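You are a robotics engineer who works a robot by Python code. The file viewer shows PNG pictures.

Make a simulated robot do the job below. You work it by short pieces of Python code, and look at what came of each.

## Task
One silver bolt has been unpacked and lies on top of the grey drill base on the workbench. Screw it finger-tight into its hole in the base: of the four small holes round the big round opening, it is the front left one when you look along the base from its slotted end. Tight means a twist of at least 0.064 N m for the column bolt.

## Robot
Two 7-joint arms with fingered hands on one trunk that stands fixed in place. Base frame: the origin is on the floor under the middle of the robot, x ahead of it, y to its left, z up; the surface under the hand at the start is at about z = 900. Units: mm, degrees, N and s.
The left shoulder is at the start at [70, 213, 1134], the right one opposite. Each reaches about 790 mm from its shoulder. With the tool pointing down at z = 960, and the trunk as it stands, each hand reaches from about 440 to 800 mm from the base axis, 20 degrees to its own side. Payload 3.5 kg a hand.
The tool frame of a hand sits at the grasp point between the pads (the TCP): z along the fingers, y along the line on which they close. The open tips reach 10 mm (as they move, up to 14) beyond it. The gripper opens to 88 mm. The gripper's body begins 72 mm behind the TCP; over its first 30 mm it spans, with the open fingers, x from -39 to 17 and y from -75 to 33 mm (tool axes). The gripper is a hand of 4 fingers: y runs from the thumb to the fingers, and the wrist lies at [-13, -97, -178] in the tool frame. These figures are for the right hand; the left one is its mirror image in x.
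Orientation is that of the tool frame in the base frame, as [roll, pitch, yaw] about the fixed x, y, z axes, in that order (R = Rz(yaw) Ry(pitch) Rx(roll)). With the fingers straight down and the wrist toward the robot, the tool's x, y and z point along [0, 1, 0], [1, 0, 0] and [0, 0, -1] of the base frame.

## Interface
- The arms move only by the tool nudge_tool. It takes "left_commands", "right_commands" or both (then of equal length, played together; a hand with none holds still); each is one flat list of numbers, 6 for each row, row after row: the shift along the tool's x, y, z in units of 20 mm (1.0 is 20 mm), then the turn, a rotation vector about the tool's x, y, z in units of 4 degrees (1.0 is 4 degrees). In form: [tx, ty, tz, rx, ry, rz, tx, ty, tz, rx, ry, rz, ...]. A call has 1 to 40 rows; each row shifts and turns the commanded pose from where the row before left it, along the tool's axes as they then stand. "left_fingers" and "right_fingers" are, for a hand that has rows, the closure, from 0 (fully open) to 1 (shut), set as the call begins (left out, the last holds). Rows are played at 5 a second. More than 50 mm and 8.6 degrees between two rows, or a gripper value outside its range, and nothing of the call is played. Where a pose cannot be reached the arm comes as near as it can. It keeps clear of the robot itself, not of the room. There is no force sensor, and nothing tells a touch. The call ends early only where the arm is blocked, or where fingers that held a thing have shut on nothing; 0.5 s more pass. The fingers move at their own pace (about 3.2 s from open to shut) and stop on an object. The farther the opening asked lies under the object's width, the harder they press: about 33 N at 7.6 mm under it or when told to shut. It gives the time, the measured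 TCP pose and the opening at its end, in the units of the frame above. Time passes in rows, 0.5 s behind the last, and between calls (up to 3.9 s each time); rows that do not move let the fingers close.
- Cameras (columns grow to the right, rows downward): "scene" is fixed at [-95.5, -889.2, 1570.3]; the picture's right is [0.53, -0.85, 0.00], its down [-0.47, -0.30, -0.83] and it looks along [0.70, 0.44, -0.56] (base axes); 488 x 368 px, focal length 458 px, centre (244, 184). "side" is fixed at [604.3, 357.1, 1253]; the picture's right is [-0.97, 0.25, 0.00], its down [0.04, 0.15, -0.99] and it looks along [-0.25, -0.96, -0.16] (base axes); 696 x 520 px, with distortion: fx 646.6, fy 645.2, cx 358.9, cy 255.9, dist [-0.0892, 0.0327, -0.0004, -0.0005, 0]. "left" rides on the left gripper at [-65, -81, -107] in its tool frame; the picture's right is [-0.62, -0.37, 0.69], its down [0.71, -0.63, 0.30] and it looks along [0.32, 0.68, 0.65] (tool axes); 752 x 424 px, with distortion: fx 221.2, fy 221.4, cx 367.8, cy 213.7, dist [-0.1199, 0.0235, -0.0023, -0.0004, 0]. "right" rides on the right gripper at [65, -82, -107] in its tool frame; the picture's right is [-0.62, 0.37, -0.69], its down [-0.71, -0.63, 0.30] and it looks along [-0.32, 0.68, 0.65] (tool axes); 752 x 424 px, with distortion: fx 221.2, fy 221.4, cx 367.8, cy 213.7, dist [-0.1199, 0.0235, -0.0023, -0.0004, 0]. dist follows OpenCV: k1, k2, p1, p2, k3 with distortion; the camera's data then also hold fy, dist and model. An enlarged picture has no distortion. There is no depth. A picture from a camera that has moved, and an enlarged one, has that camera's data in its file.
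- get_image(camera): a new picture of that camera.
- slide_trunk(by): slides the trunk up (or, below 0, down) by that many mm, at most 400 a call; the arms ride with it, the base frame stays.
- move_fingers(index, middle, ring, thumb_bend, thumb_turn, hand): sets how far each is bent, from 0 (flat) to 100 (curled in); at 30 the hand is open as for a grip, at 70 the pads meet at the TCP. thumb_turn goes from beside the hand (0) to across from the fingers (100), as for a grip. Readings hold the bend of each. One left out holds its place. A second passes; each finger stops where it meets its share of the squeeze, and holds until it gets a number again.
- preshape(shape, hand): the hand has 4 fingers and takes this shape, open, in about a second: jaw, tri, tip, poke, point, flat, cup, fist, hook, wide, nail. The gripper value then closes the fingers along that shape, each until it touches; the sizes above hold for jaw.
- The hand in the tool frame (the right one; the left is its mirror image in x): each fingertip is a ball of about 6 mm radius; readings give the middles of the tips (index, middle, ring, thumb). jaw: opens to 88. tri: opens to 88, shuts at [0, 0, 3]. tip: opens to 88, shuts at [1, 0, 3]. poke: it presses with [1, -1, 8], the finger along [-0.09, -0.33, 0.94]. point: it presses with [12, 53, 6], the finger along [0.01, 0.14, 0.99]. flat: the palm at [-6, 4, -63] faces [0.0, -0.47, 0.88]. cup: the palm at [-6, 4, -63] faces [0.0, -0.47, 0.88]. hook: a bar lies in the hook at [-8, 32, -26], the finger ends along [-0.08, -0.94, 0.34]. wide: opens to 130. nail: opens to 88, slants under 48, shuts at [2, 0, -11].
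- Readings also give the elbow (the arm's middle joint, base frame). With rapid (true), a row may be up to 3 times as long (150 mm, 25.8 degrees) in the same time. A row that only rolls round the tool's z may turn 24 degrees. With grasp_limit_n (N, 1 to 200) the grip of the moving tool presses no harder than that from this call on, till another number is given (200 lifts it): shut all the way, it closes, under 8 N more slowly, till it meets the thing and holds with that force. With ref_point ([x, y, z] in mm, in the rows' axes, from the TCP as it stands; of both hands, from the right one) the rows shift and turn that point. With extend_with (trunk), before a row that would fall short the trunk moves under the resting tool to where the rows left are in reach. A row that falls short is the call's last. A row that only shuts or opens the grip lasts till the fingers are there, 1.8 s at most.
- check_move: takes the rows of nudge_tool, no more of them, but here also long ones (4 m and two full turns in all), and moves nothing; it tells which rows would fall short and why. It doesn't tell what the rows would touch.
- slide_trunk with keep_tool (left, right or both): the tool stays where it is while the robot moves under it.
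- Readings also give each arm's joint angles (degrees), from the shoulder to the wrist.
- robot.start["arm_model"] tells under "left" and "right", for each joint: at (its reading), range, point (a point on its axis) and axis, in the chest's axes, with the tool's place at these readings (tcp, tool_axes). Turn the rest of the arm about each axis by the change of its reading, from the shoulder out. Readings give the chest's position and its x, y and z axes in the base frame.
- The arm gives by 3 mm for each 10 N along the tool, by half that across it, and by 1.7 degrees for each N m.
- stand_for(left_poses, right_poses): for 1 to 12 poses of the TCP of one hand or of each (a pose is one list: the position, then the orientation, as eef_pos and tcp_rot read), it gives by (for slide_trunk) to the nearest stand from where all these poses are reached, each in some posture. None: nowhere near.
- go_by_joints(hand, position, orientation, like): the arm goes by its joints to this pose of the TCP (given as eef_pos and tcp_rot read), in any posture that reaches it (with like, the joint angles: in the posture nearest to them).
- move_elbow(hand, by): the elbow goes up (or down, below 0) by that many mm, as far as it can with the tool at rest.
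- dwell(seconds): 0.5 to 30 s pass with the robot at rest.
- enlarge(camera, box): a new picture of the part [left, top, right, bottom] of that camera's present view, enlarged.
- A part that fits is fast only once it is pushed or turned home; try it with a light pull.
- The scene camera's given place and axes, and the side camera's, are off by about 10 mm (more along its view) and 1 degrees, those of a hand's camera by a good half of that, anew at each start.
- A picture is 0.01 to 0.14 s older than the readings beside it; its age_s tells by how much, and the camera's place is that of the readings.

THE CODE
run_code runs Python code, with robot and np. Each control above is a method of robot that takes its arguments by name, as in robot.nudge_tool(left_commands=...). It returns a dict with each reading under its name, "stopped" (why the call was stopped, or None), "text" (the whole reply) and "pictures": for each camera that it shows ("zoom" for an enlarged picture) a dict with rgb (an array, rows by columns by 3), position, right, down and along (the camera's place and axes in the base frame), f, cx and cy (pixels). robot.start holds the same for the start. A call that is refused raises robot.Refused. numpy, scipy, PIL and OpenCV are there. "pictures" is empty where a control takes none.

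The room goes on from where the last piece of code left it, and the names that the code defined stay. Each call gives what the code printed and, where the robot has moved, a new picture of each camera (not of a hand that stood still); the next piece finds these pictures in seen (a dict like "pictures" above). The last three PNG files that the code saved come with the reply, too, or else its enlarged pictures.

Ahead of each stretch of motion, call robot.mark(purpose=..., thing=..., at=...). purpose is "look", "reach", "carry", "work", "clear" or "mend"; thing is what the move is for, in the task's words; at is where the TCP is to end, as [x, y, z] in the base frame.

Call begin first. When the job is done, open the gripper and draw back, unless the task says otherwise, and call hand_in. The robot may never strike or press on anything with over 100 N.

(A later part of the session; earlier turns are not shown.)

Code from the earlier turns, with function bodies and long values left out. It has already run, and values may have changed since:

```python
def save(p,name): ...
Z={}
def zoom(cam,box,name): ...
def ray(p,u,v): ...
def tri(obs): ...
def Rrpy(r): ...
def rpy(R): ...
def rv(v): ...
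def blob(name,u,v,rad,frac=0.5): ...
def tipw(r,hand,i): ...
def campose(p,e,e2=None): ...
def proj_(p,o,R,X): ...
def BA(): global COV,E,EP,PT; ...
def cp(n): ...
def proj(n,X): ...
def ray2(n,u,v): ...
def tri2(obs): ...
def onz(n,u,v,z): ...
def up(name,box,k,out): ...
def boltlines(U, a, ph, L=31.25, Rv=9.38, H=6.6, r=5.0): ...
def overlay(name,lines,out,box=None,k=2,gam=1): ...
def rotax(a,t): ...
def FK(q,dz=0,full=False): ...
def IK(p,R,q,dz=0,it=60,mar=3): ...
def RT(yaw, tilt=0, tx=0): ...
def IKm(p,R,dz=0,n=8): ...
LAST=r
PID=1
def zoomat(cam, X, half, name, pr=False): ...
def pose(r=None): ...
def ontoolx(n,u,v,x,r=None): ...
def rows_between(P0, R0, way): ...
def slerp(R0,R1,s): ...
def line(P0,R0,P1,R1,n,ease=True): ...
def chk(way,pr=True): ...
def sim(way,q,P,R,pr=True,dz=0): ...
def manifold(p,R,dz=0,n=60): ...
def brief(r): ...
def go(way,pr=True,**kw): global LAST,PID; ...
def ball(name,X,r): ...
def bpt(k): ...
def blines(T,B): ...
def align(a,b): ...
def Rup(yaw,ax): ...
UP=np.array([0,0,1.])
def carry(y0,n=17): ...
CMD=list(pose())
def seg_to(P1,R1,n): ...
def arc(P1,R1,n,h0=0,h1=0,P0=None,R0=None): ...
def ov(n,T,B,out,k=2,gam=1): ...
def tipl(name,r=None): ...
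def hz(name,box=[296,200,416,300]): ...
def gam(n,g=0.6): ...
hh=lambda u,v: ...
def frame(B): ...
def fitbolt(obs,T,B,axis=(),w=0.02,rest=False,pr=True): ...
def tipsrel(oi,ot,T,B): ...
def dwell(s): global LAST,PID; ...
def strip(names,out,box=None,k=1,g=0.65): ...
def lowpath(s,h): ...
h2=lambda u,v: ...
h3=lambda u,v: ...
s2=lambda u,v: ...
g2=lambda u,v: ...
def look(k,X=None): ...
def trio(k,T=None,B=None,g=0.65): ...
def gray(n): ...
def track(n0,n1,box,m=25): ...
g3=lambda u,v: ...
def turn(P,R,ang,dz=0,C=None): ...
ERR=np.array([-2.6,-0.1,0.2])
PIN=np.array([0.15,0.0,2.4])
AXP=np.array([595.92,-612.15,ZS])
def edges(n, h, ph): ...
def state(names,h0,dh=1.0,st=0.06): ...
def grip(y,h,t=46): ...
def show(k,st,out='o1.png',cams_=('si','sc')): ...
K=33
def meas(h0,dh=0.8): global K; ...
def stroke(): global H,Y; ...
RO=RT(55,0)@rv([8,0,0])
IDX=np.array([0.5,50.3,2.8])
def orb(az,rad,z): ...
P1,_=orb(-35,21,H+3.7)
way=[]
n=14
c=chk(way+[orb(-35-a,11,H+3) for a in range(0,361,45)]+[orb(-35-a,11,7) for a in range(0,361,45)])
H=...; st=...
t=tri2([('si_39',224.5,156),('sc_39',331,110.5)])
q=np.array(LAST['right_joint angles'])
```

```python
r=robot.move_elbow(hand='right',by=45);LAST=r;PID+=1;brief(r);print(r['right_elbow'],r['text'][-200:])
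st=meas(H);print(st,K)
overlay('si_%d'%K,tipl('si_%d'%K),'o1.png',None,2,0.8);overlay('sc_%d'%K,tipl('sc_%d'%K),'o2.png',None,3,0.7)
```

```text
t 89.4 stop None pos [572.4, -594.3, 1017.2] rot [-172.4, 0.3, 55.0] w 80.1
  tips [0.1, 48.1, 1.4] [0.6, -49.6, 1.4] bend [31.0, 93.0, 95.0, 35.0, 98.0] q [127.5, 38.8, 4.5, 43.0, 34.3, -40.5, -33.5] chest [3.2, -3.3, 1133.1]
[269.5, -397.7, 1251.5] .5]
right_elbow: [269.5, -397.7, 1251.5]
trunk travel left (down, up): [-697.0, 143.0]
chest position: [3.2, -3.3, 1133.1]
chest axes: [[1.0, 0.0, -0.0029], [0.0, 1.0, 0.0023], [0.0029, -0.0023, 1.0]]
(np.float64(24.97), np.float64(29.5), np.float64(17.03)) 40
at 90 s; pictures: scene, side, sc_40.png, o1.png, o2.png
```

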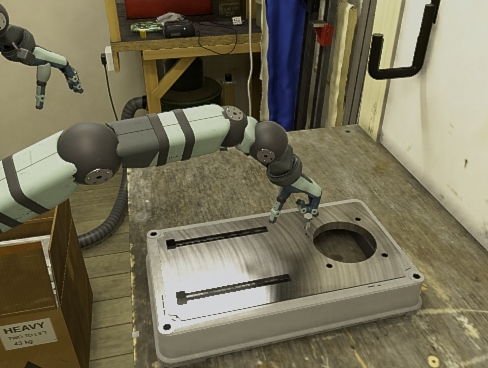

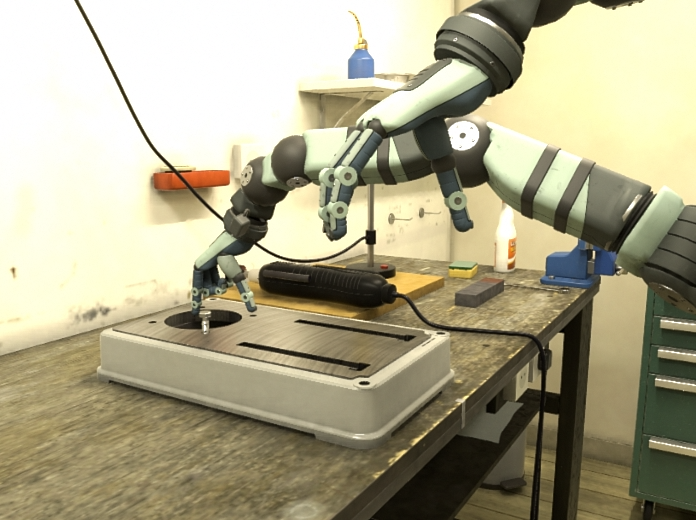

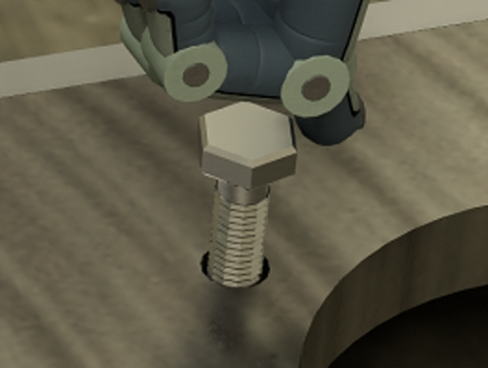

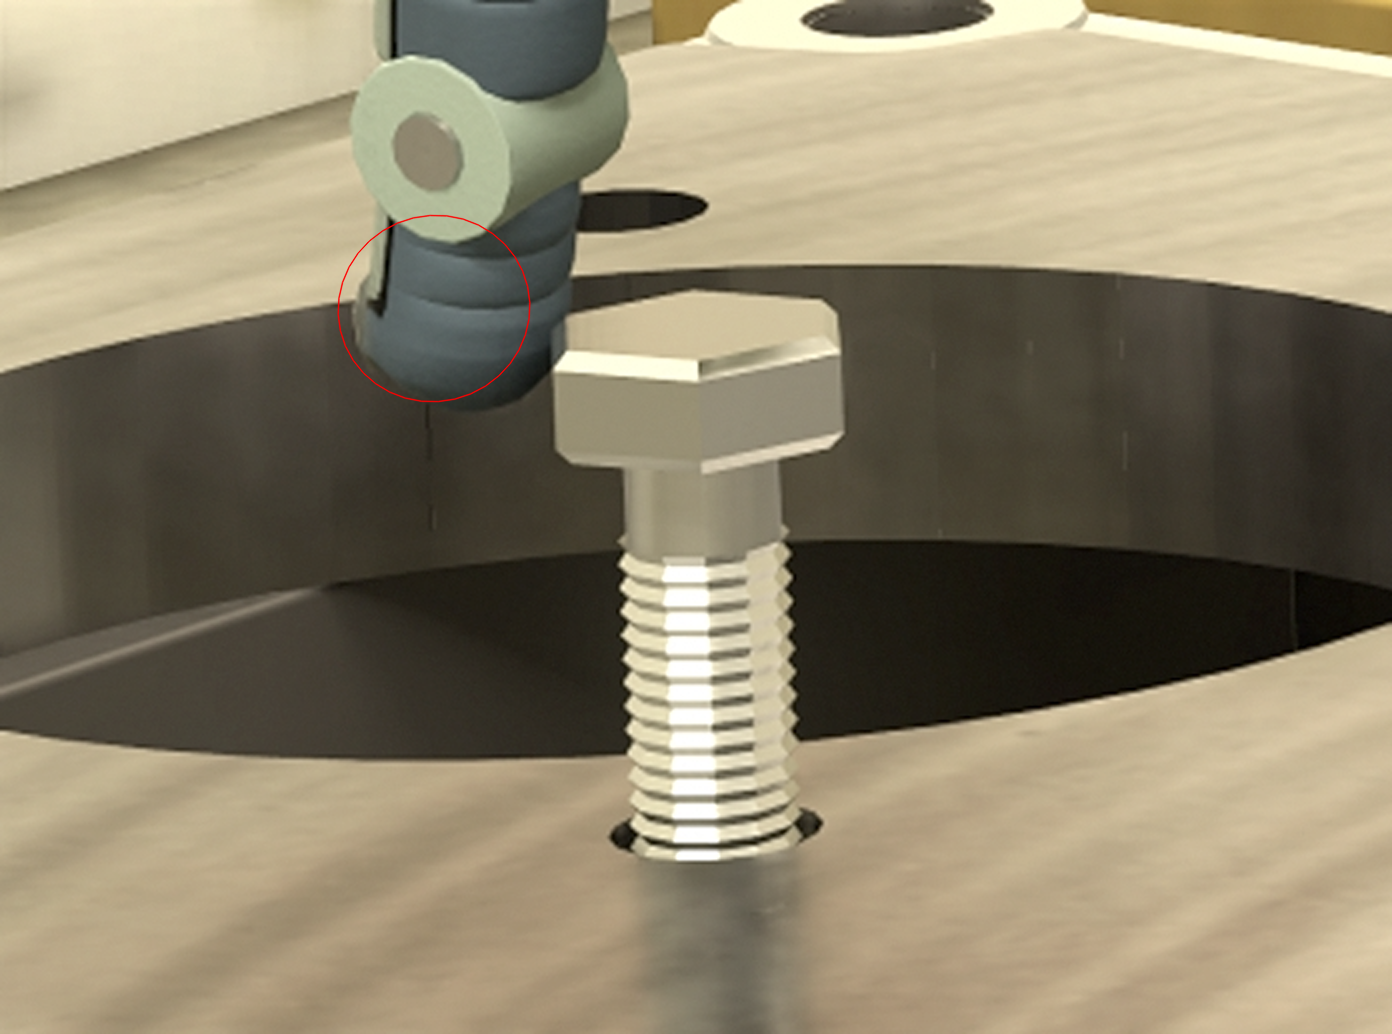

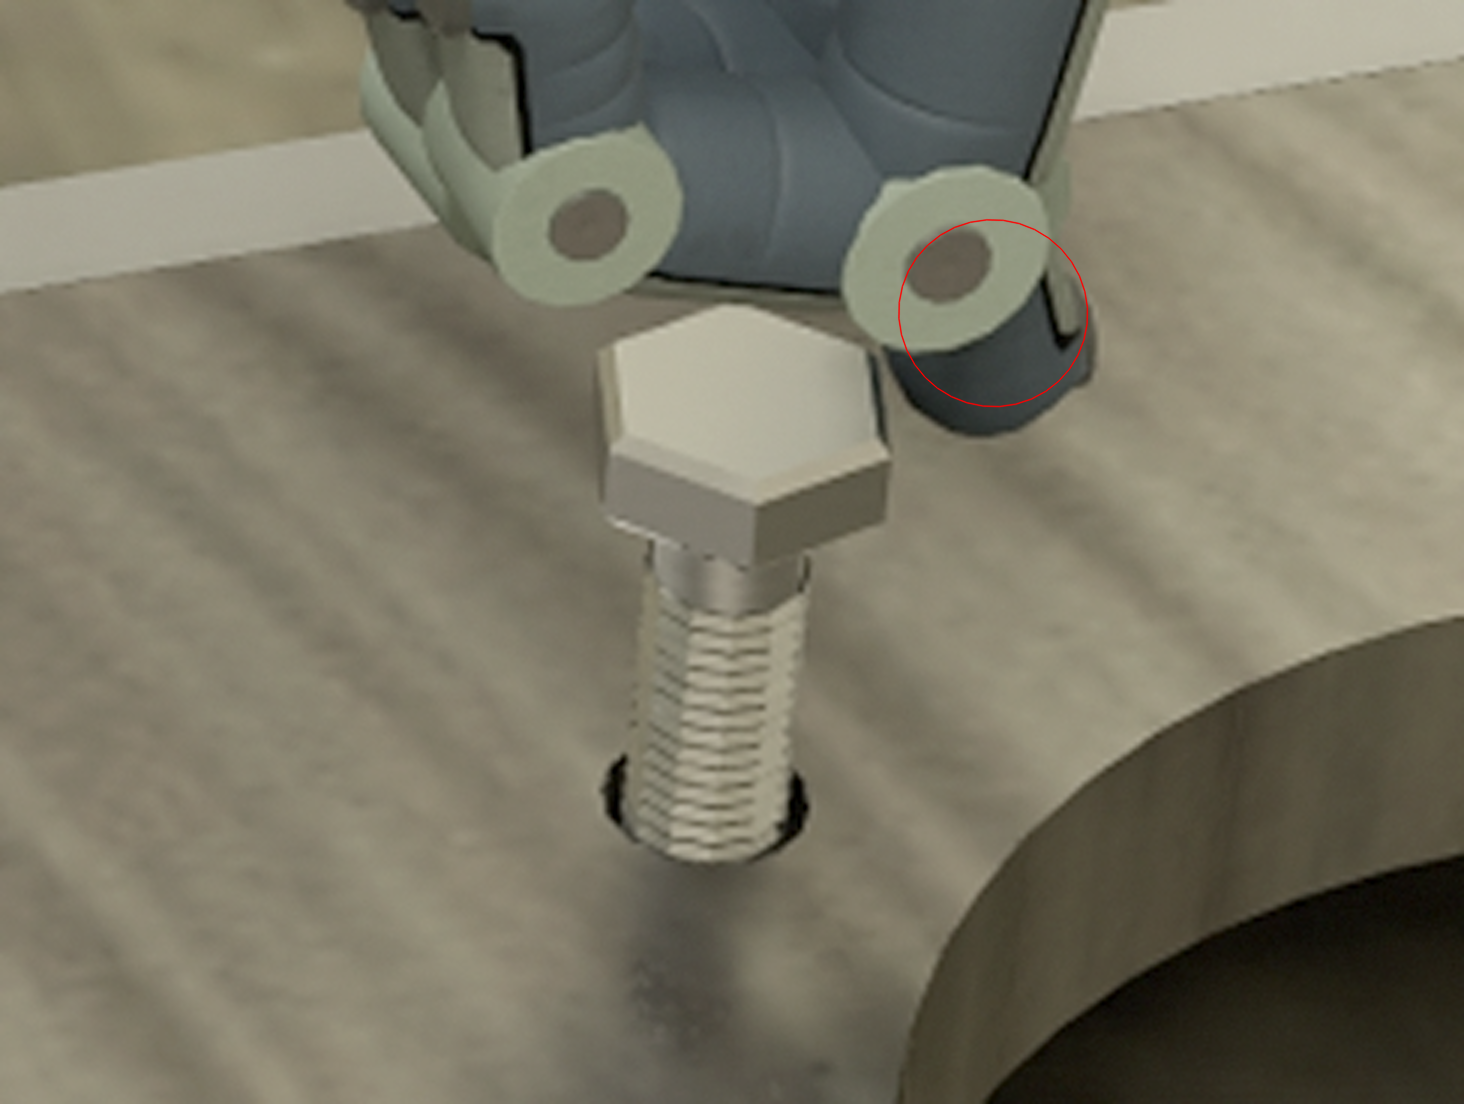

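```python
t=tri2([('si_40',235.5,156),('sc_40',327,113.7)]);print(t[0]-AXP)
OFF=t[0]-CMD[0]+0.9*RO[:,1]*[1,1,0]
def orb(az,rad,z): return AXP+rad*np.array([np.cos(np.radians(az)),np.sin(np.radians(az)),0])+z*UP-OFF,RO
H=24.95;AZ=-35
way=[orb(AZ-5,14,H+4.2),orb(AZ-25,11.5,H+3.3)]+[orb(AZ-25-30*k,10.8,H+3.3-1.2*k/12) for k in range(1,13)]
AZ-=25+360
robot.mark(purpose='work',thing='silver bolt in the front left hole',at=[float(x) for x in way[-1][0].round(0)])
r=go(way)
st=meas(H-1.2,1.6);print(st);H=st[0];show(K,st)
```

```text
[13.19      -9.64      31.1584426]
t 93.7 stop None pos [564.4, -595.8, 1013.2] rot [-172.5, 0.3, 54.6] w 82.3
  tips [-0.6, 51.4, 1.8] [0.6, -49.6, 1.4] bend [29.0, 93.0, 95.0, 35.0, 97.0] q [130.8, 39.4, 1.5, 48.6, 31.8, -38.0, -30.9] chest [4.1, -2.9, 1135.0]
  err [-2.  -0.4  1. ] [-0.53 -0.24 -0.4 ]
(np.float64(23.67), np.float64(33.0), np.float64(15.33))
at 94 s; pictures: scene, right, side, si_41.png, sc_41.png, o1.png
```

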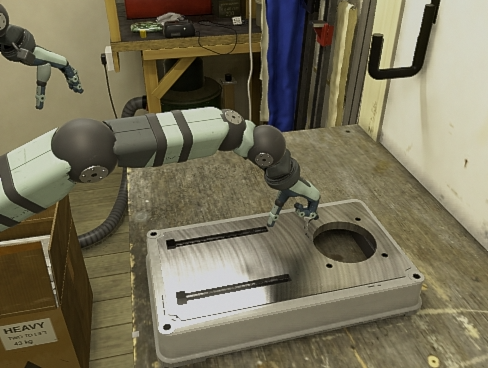

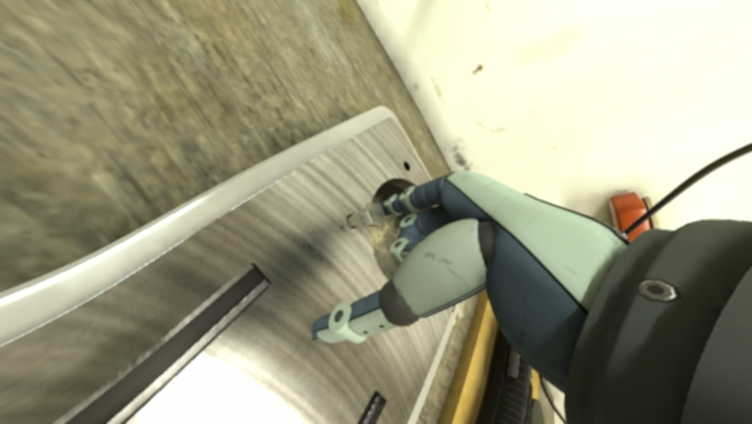

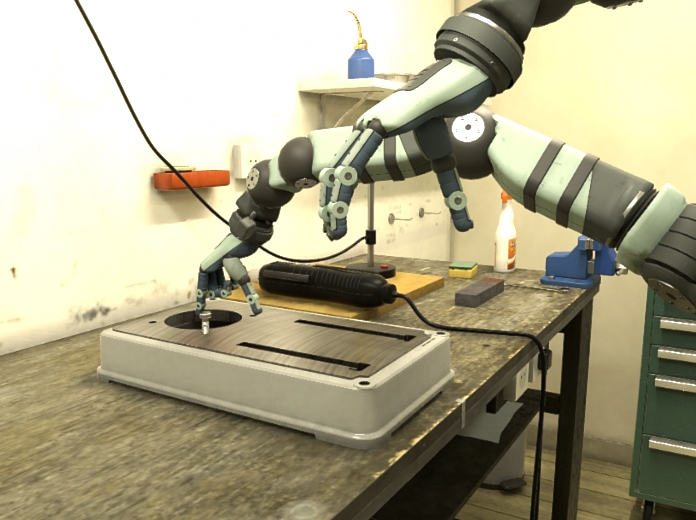

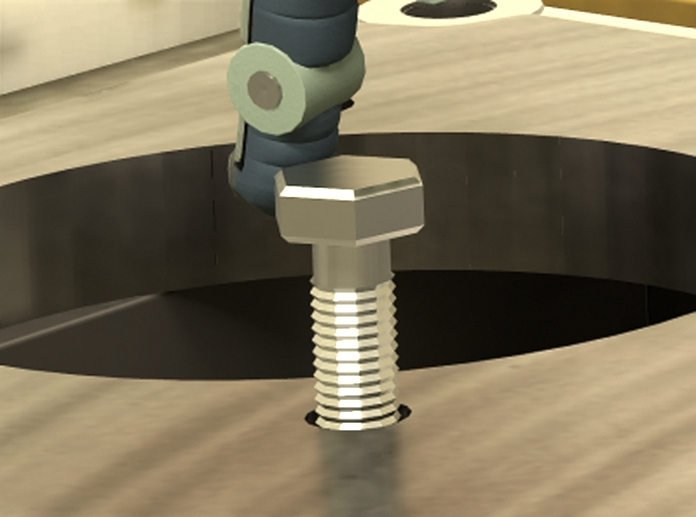

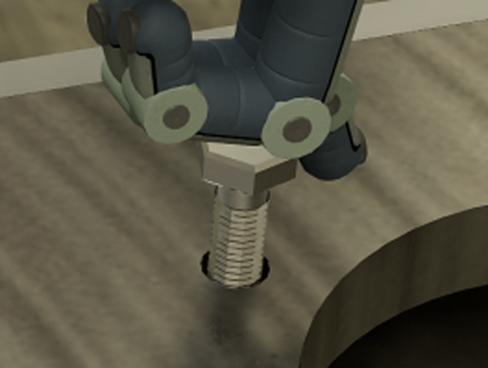

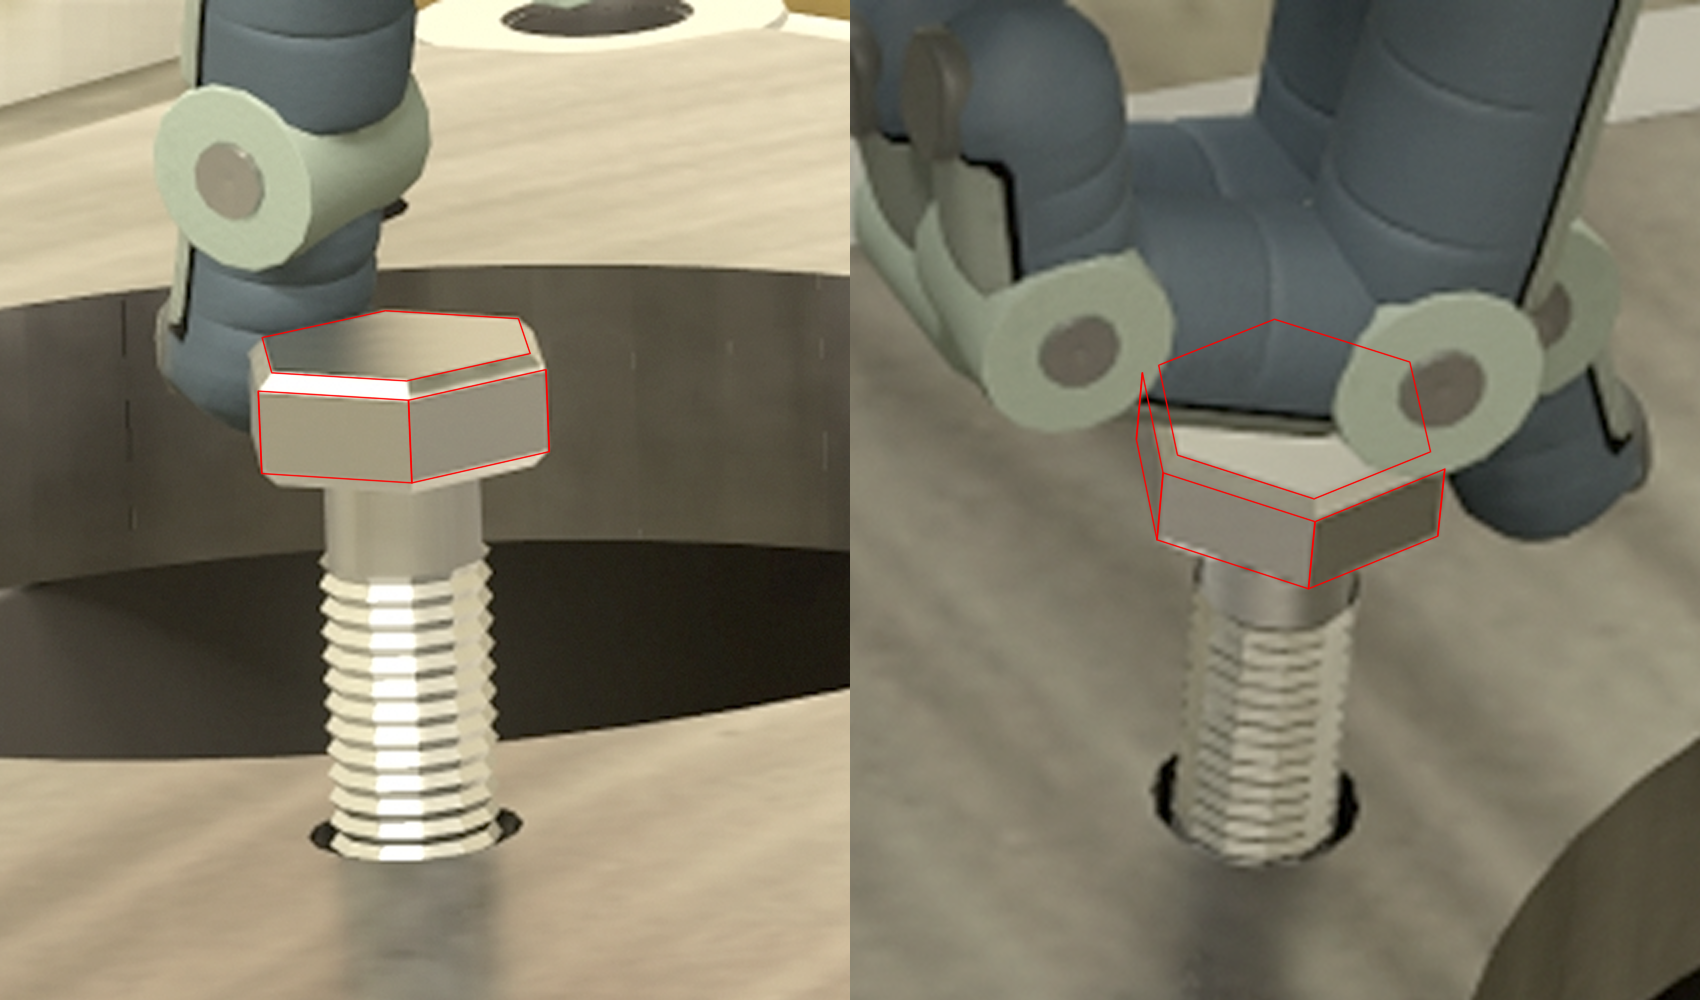

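```python
def spin(n,rad=10.3,rate=1.4,zmin=7.2,per=12):
    global AZ,H
    way=[orb(AZ-360/per*k,rad,max(zmin,H+3.3-rate*k/per)) for k in range(1,int(round(per*n))+1)]
    AZ-=360/per*len(way)
    r=go(way,pr=False)
    st=meas(H-0.8*n,0.8*n+0.5)
    print(r['time'],st,'per circle',round((H-st[0])/n,2),r['right_fingertips'][0],r['right_joint angles'],(pose()[0]-CMD[0]).round(1))
    d=(H-st[0])/n;H=st[0]
    return st,d,r['stopped']
for i in range(2):
    st,d,stp=spin(3)
    if stp or d<0.9: break
show(K,st)
```

```text
101.4 (np.float64(21.45), np.float64(33.5), np.float64(13.62)) per circle 0.74 [0.5, 52.2, 0.7] [130.9, 39.8, 1.1, 49.4, 30.3, -37.8, -30.2] [-0.4  2.3  1.9]
at 102 s; pictures: scene, right, side, si_42.png, sc_42.png, o1.png
```

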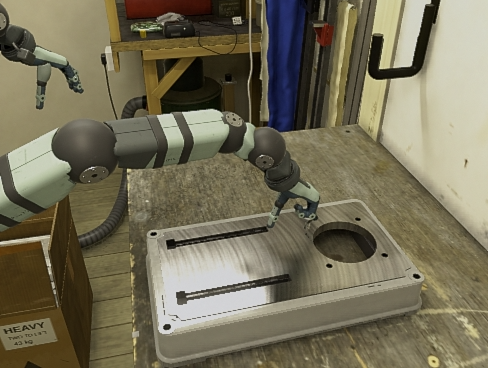

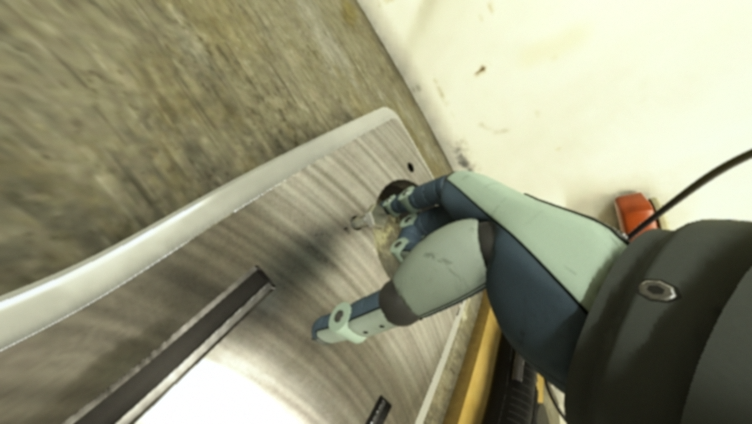

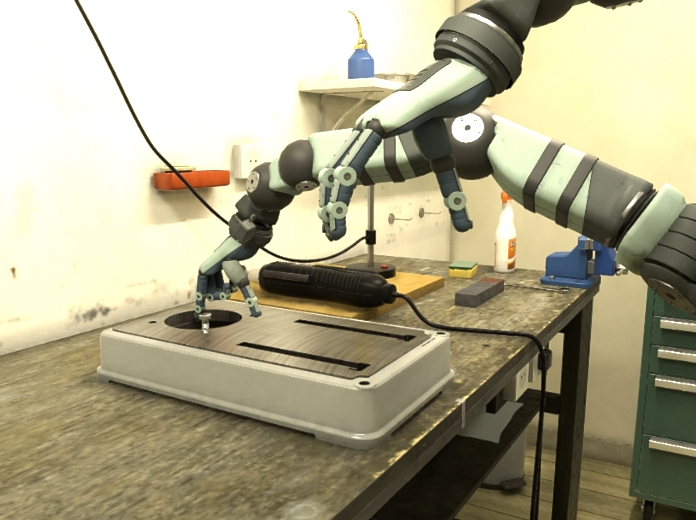

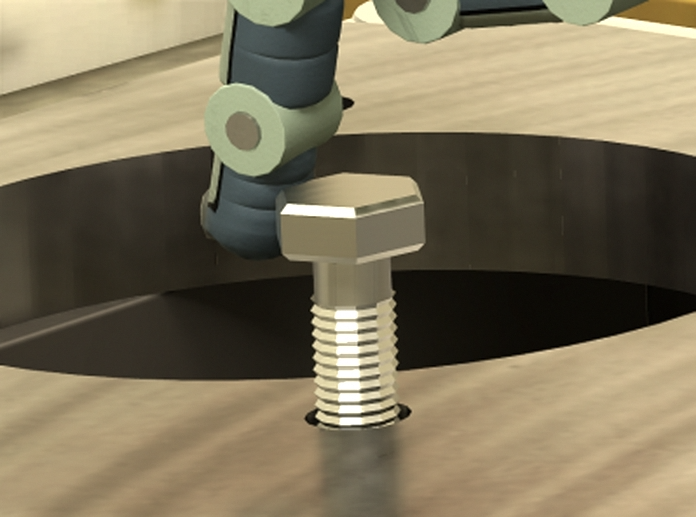

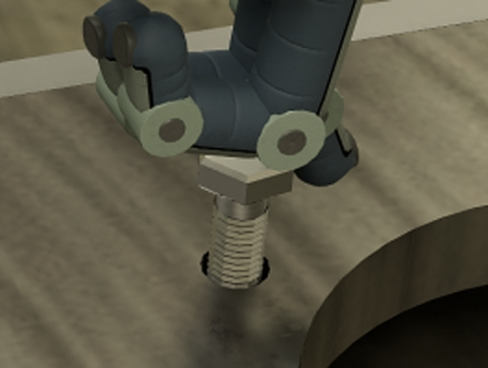

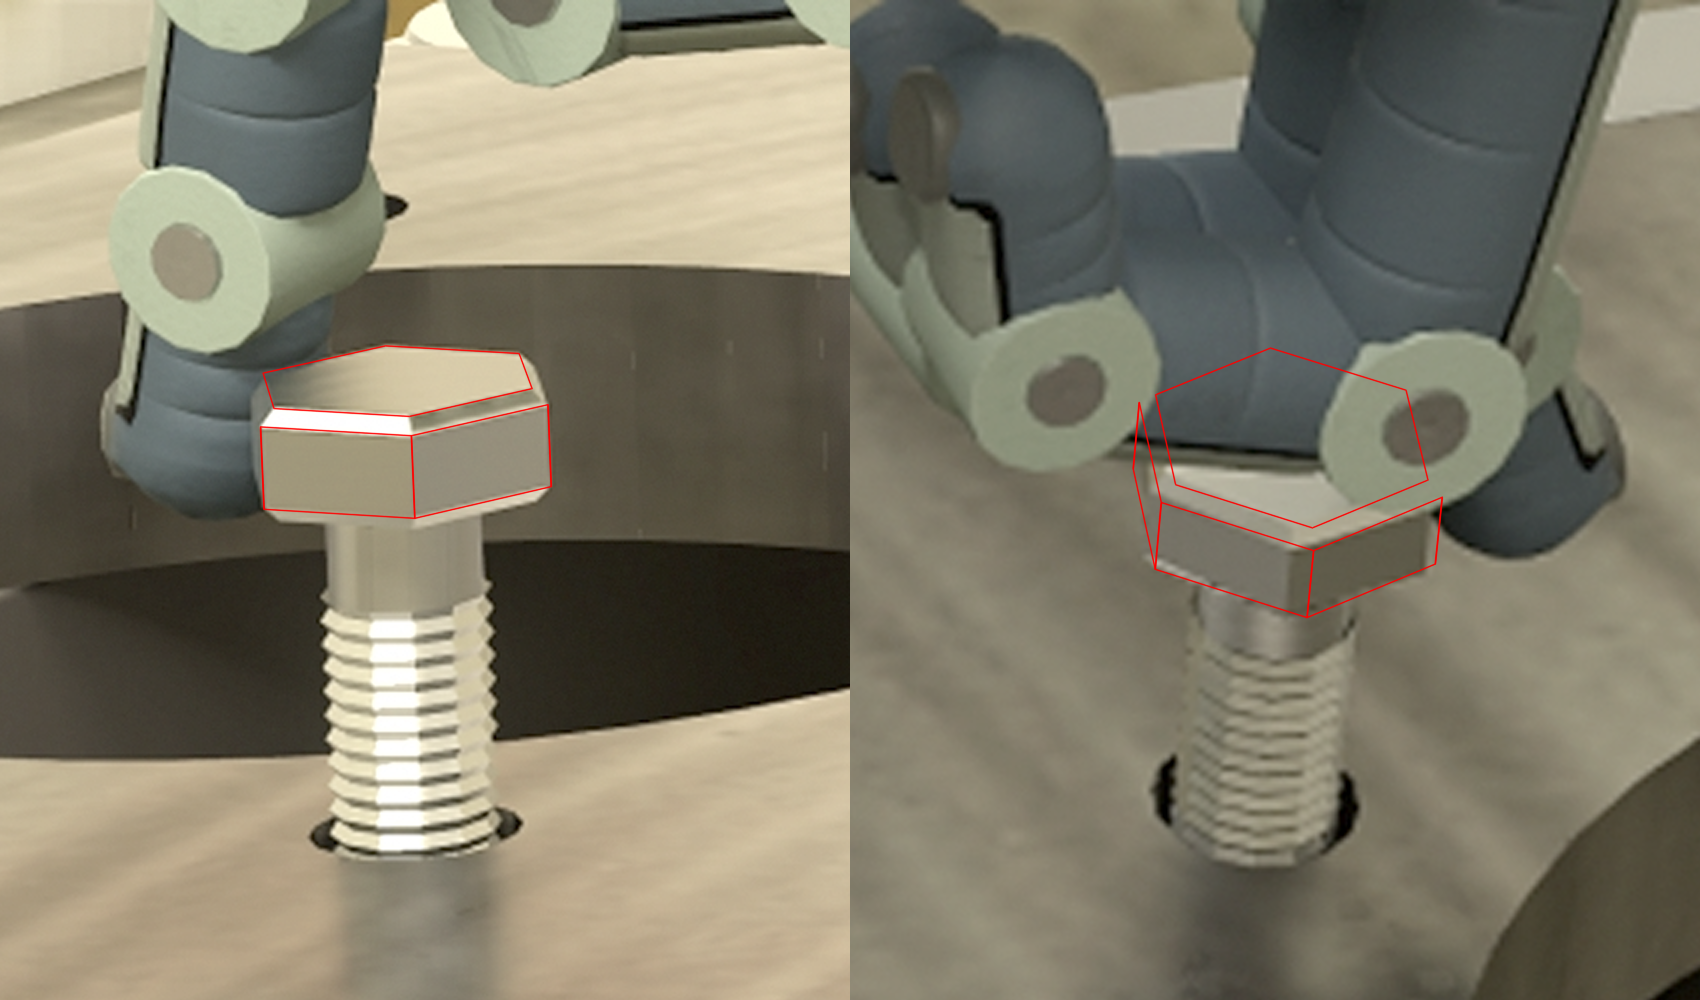

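```python
print(state(['si_42'],21.45,0.6),state(['sc_42'],21.45,0.6))
for k,o in((41,[('si_41',284,170),('sc_41',329,148.5)]),(42,[('si_42',257,211),('sc_42',321,154)])):
    t=tri2(o);d=t[0]-AXP;print(k,t[1],d.round(1),np.hypot(*d[:2]).round(1),np.degrees(np.arctan2(d[1],d[0])).round(1))
print(LAST['text'])
zoomat('right',AXP+20*UP,50,'r_42')
strip(['sc_40','sc_41','sc_42'],'o1.png',(180,90,320,310),4,0.7)
```

```text
(np.float64(21.45), np.float64(33.0), np.float64(8.98)) (np.float64(21.37), np.float64(25.5), np.float64(5.86))
41 [0.05, 0.05] [  7.5 -12.9  28.2] 14.9 -59.8
42 [0.2, 0.2] [ 10.8 -10.3  23.8] 14.9 -43.5
time: 101.4
left_eef_pos: [459.7, -92.4, 1198.6]
left_tcp_rot: [-179.9, -0.1, 90.0]
left_gripper_width: 87.6
left_shape: jaw
left_bend: [30.0, 30.0, 30.0, 30.0, 97.0]
left_fingertips: [[-4.5, 49.3, 3.0], [8.8, 49.8, 2.9], [23.2, 49.6, 0.8], [-0.1, -50.2, 1.3]]
left_joint angles: [159.5, -13.5, 61.4, 75.2, 61.9, -39.4, 0.6]
left_elbow: [183.5, 120.6, 1391.0]
right_eef_pos: [565.8, -592.6, 1009.8]
right_tcp_rot: [-172.4, -0.3, 55.1]
right_gripper_width: 82.3
right_shape: tip
right_bend: [28.0, 93.0, 95.0, 35.0, 98.0]
right_fingertips: [[0.5, 52.2, 0.7], [-7.2, -3.0, -39.6], [-21.0, -5.9, -47.3], [0.6, -49.6, 1.4]]
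right_joint angles: [130.9, 39.8, 1.1, 49.4, 30.3, -37.8, -30.2]
right_elbow: [260.6, -401.3, 1260.7]
right joints allow a turn about the tool's z of: [50.0, -40.0]
trunk travel left (down, up): [-697.0, 143.0]
chest position: [4.4, -2.5, 1135.0]
chest axes: [[1.0, 0.0001, -0.0032], [-0.0001, 1.0, 0.0026], [0.0032, -0.0026, 1.0]]
at 102 s; pictures: r_42.png, o1.png
```

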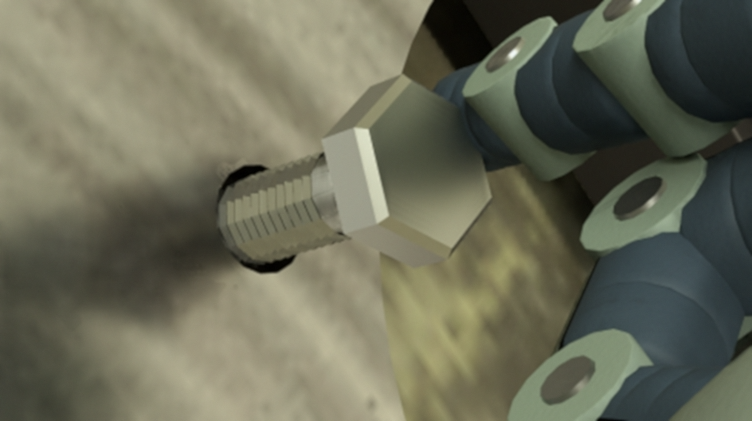

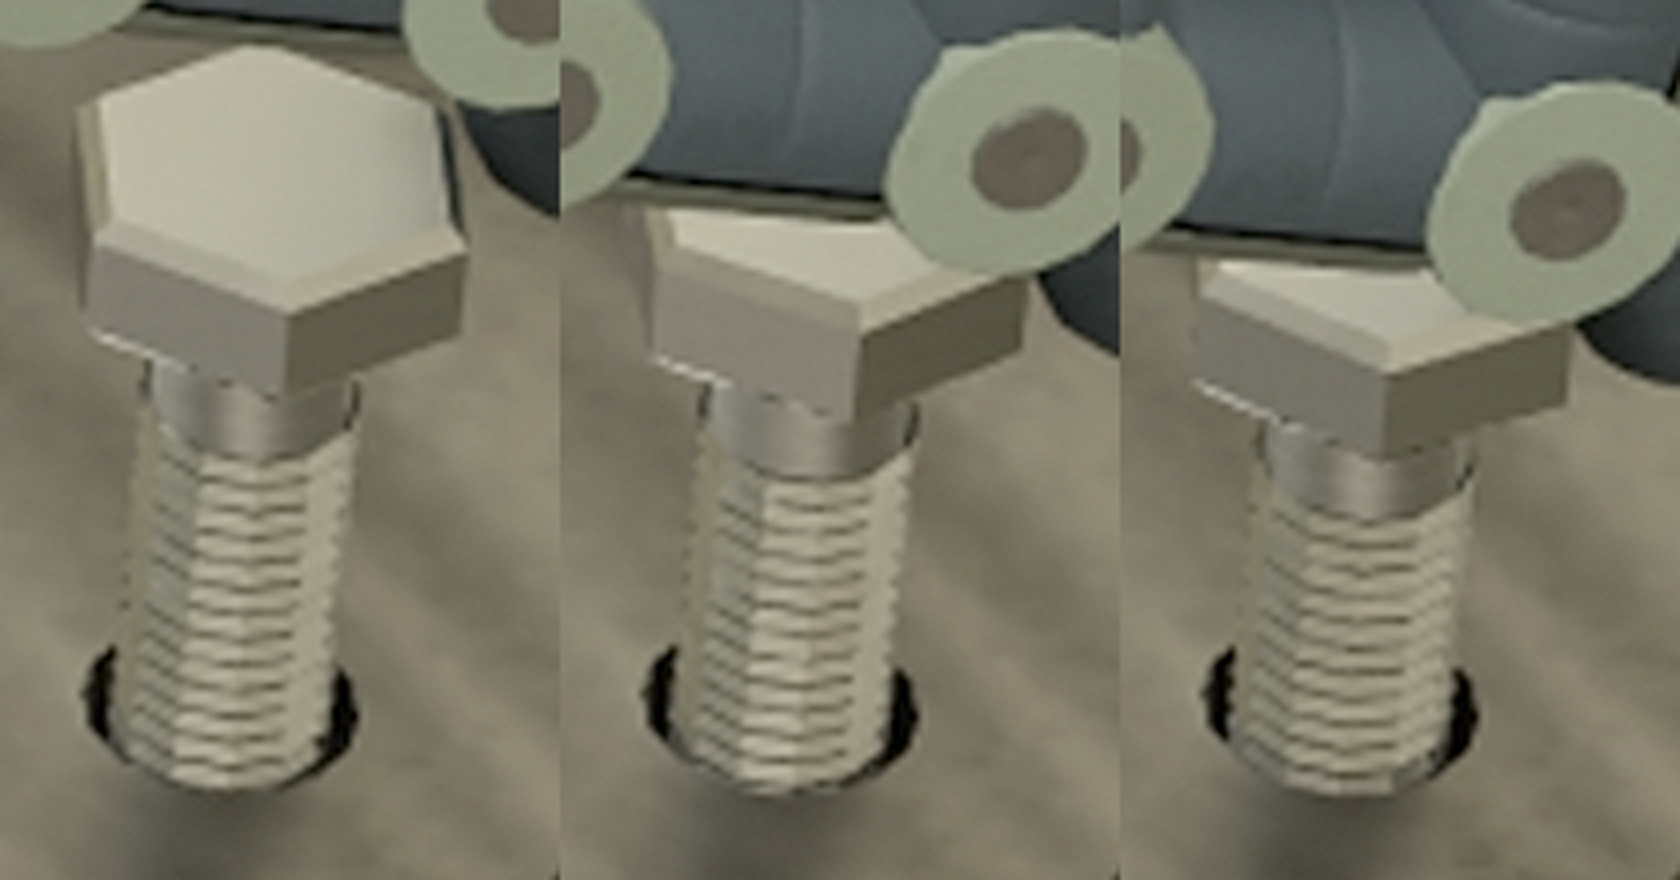

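```python
st=meas(21.4,0.6);print(st,state(['si_%d'%K],21.4,0.6),state(['sc_%d'%K],21.4,0.6),K,Z['si_42']['age_s'],Z['sc_42']['age_s']);show(K,st)
r=robot.get_image(camera='side');print(r['text'][:900])
```

```text
(np.float64(21.36), np.float64(18.0), np.float64(14.94)) (np.float64(21.36), np.float64(18.0), np.float64(8.65)) (np.float64(21.4), np.float64(18.0), np.float64(6.29)) 43 0.084 0.106
taken
at 102 s; pictures: si_43.png, sc_43.png, o1.png
```

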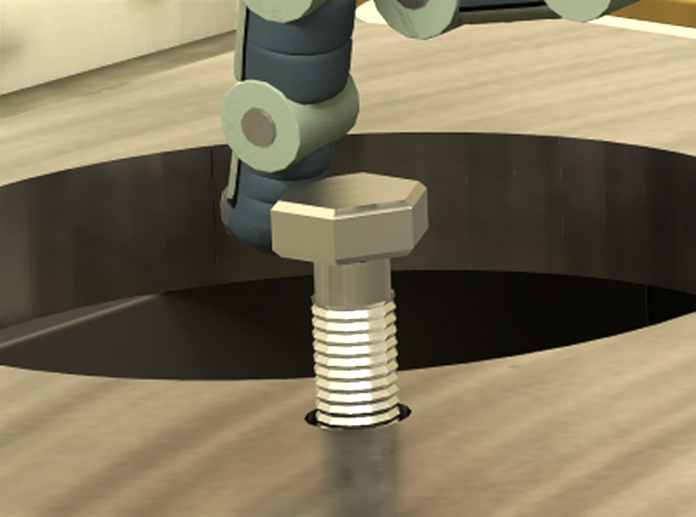

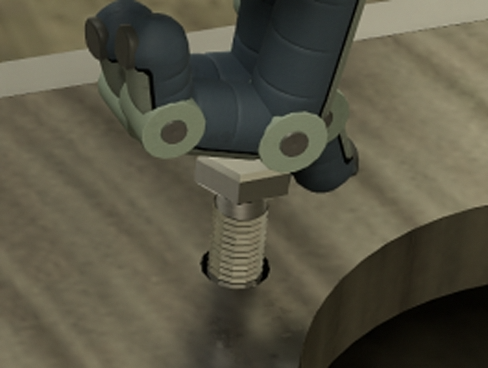

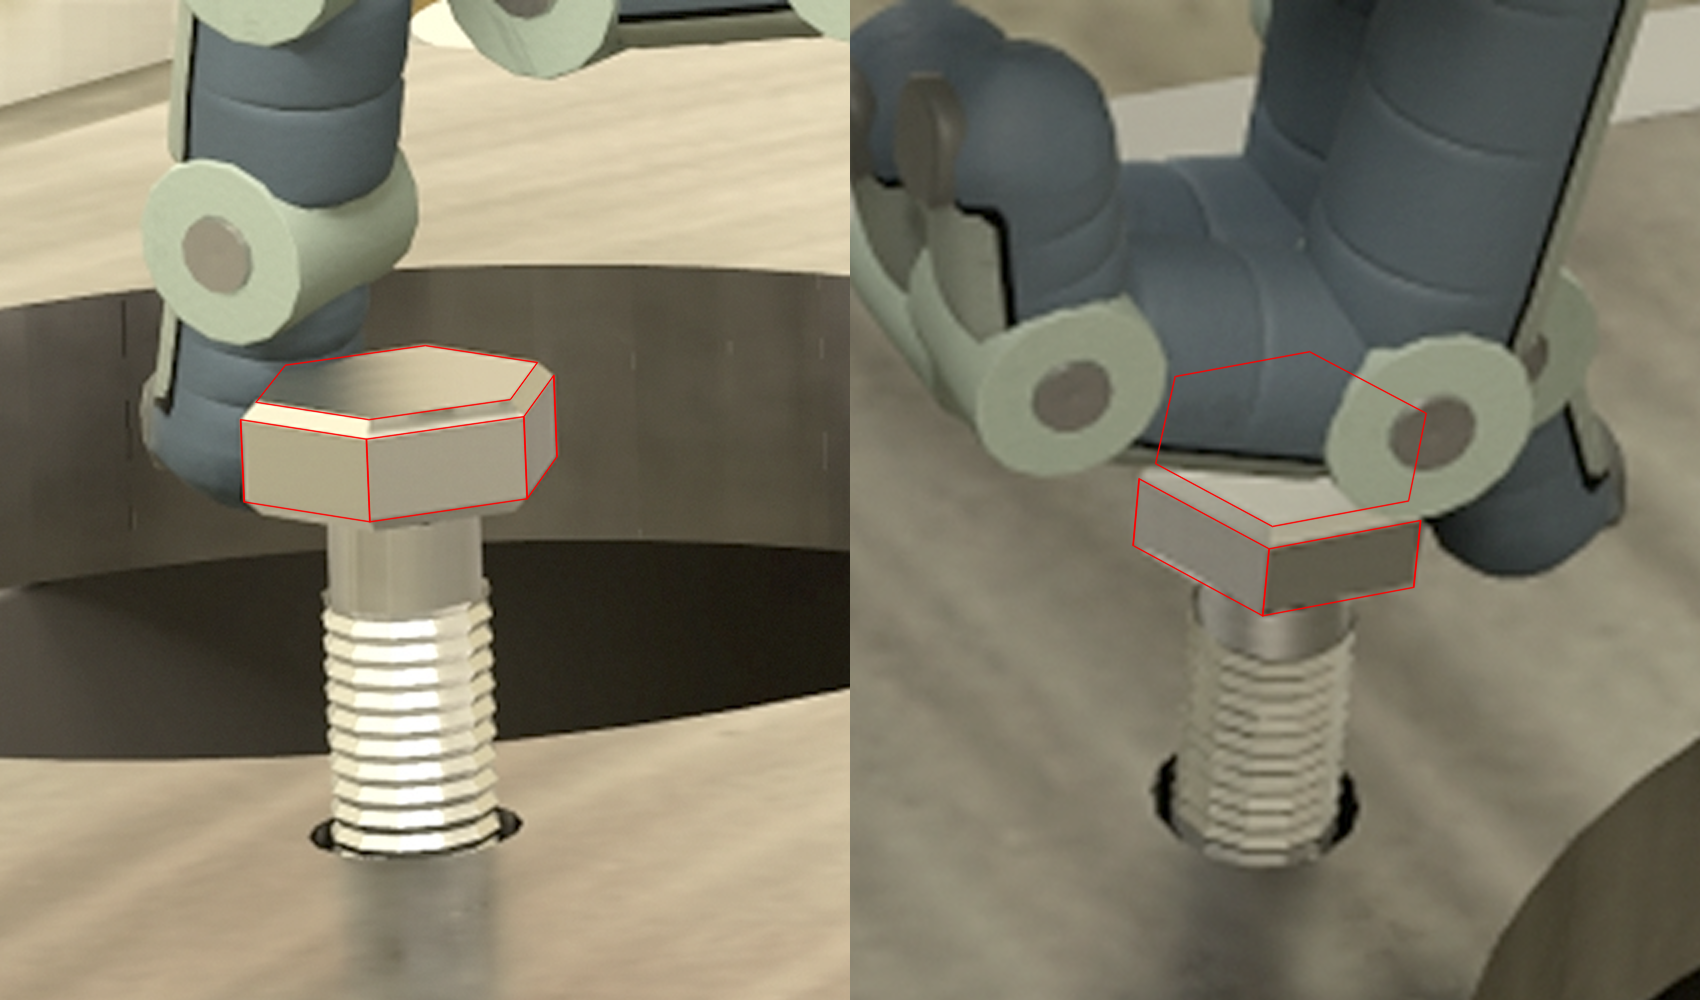

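```python
H=st[0];OFF=OFF-0.6*RO[:,1]*[1,1,0]
st,d,stp=spin(2,rad=8.0,rate=1.3,per=13)
show(K,st)
```

```text
107.8 (np.float64(19.58), np.float64(50.5), np.float64(14.42)) per circle 0.89 [5.3, 40.5, 3.4] [131.5, 39.8, 1.1, 50.5, 29.5, -37.6, -30.1] [2.6 9.  2. ]
at 108 s; pictures: scene, right, side, si_44.png, sc_44.png, o1.png
```

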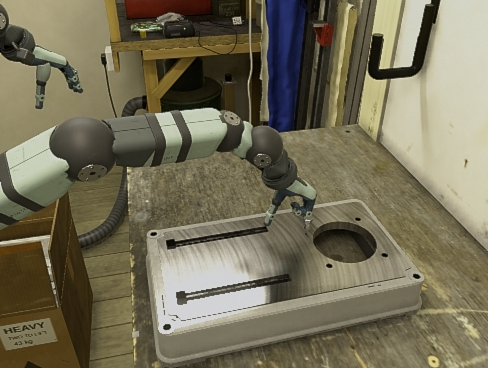

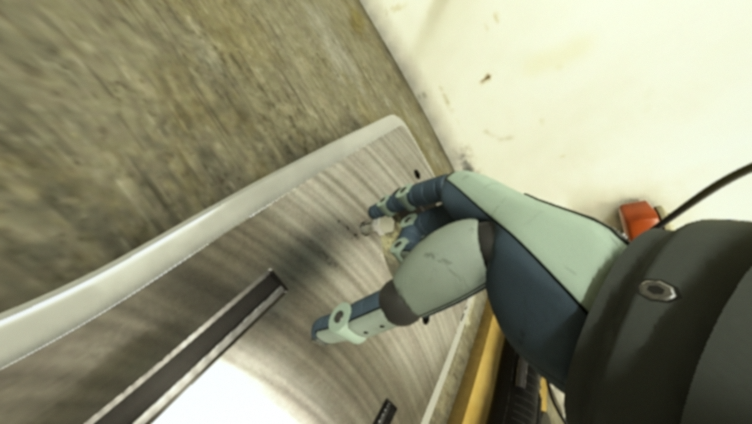

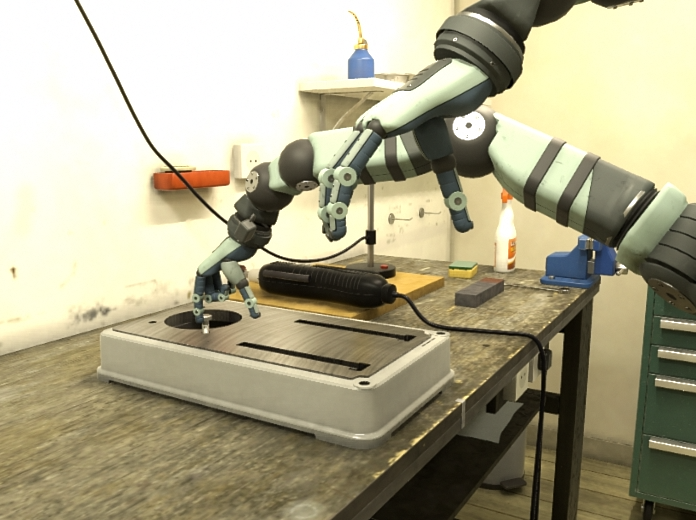

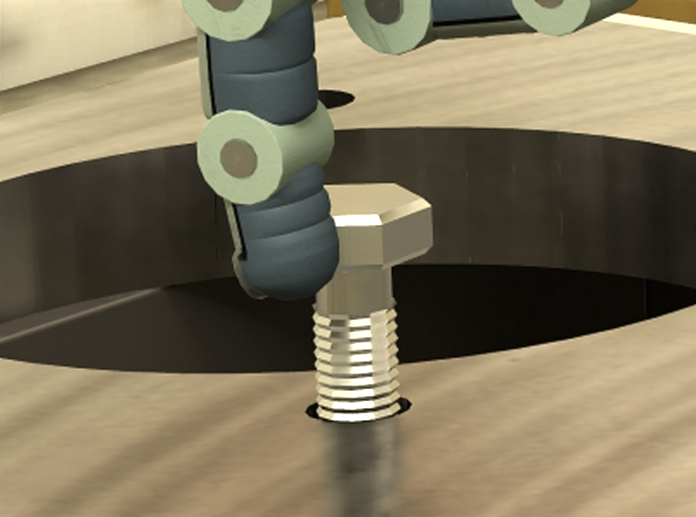

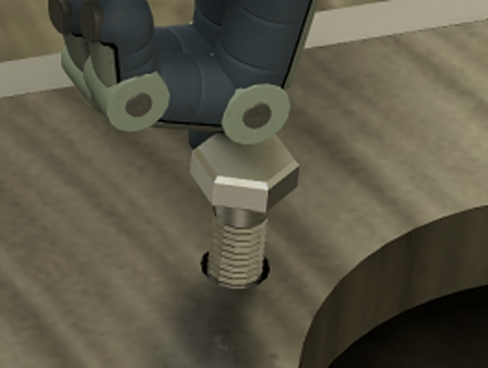

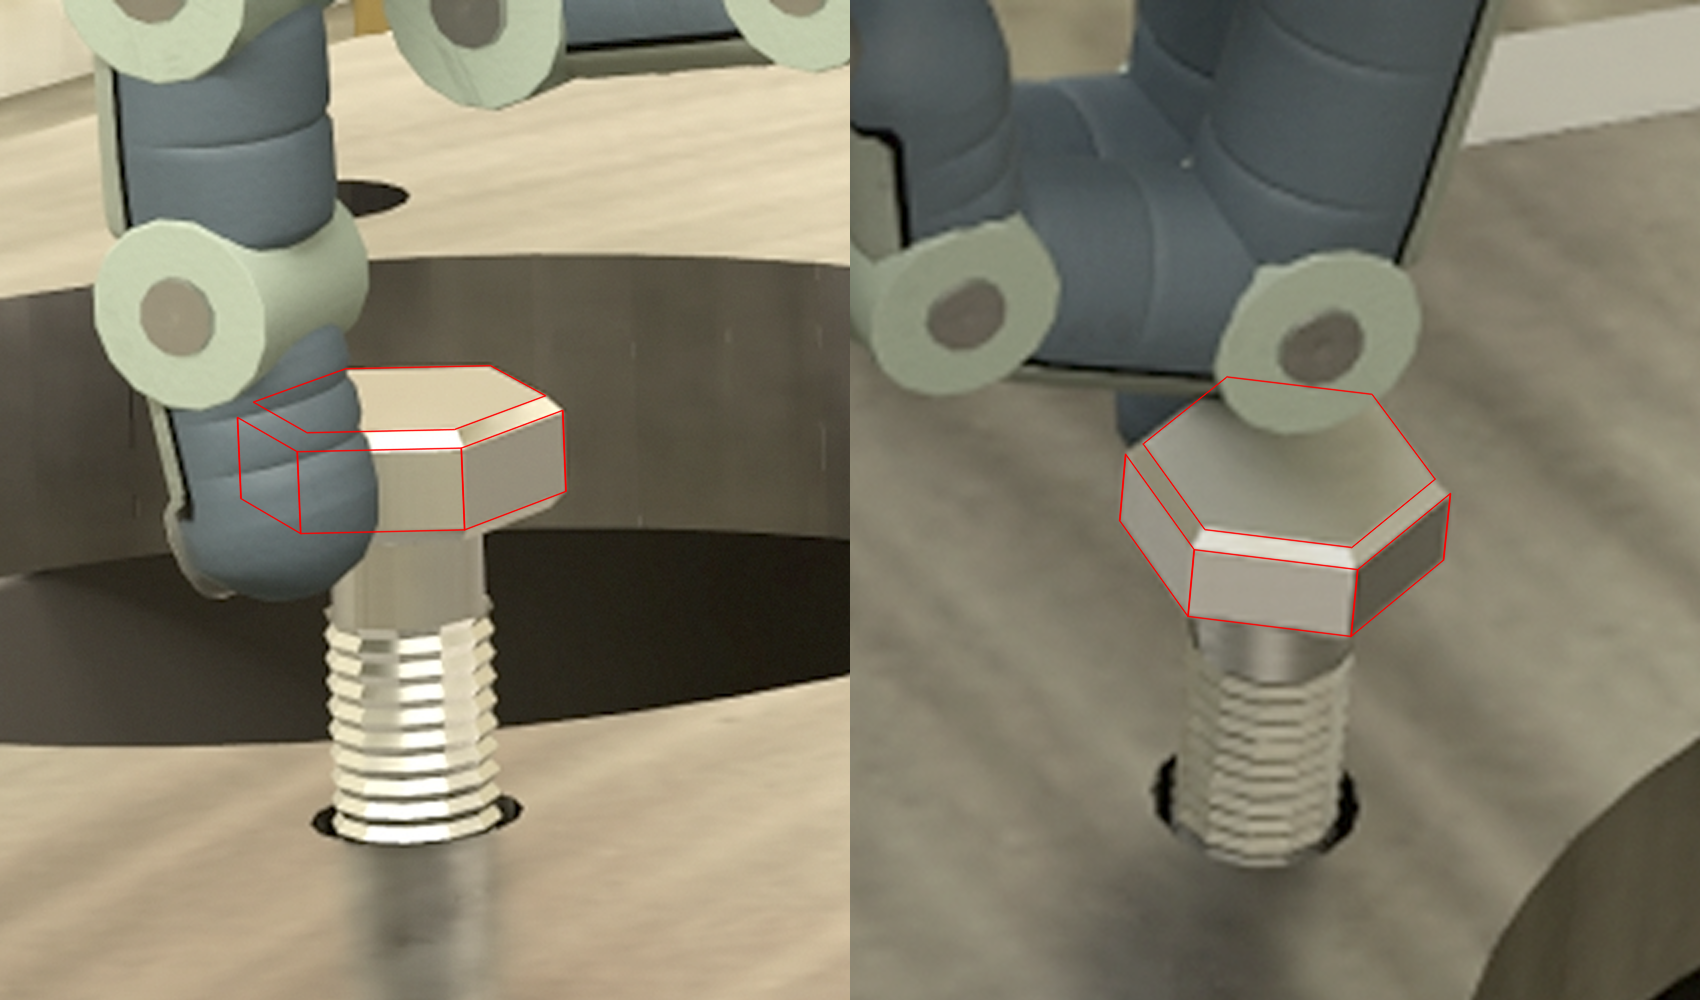

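```python
brief(LAST)
st=meas(19.5,0.6);print(st,K);show(K,st,'o2.png');KA=K
t=tipw(LAST,'right',0)-AXP;print(t,np.degrees(np.arctan2(t[1],t[0])))
```

```text
t 107.8 stop None pos [568.1, -584.3, 1009.2] rot [-172.3, -0.5, 56.2] w 72.8
  tips [5.3, 40.5, 3.4] [0.6, -49.6, 1.4] bend [38.0, 93.0, 95.0, 35.0, 98.0] q [131.5, 39.8, 1.1, 50.5, 29.5, -37.6, -30.1] chest [4.2, -1.5, 1133.0]
(np.float64(19.54), np.float64(44.0), np.float64(14.72)) 45
[ 8.14380818 10.24443161 22.64924476] 51.51706530186271
at 110 s; pictures: si_45.png, sc_45.png, o2.png
```

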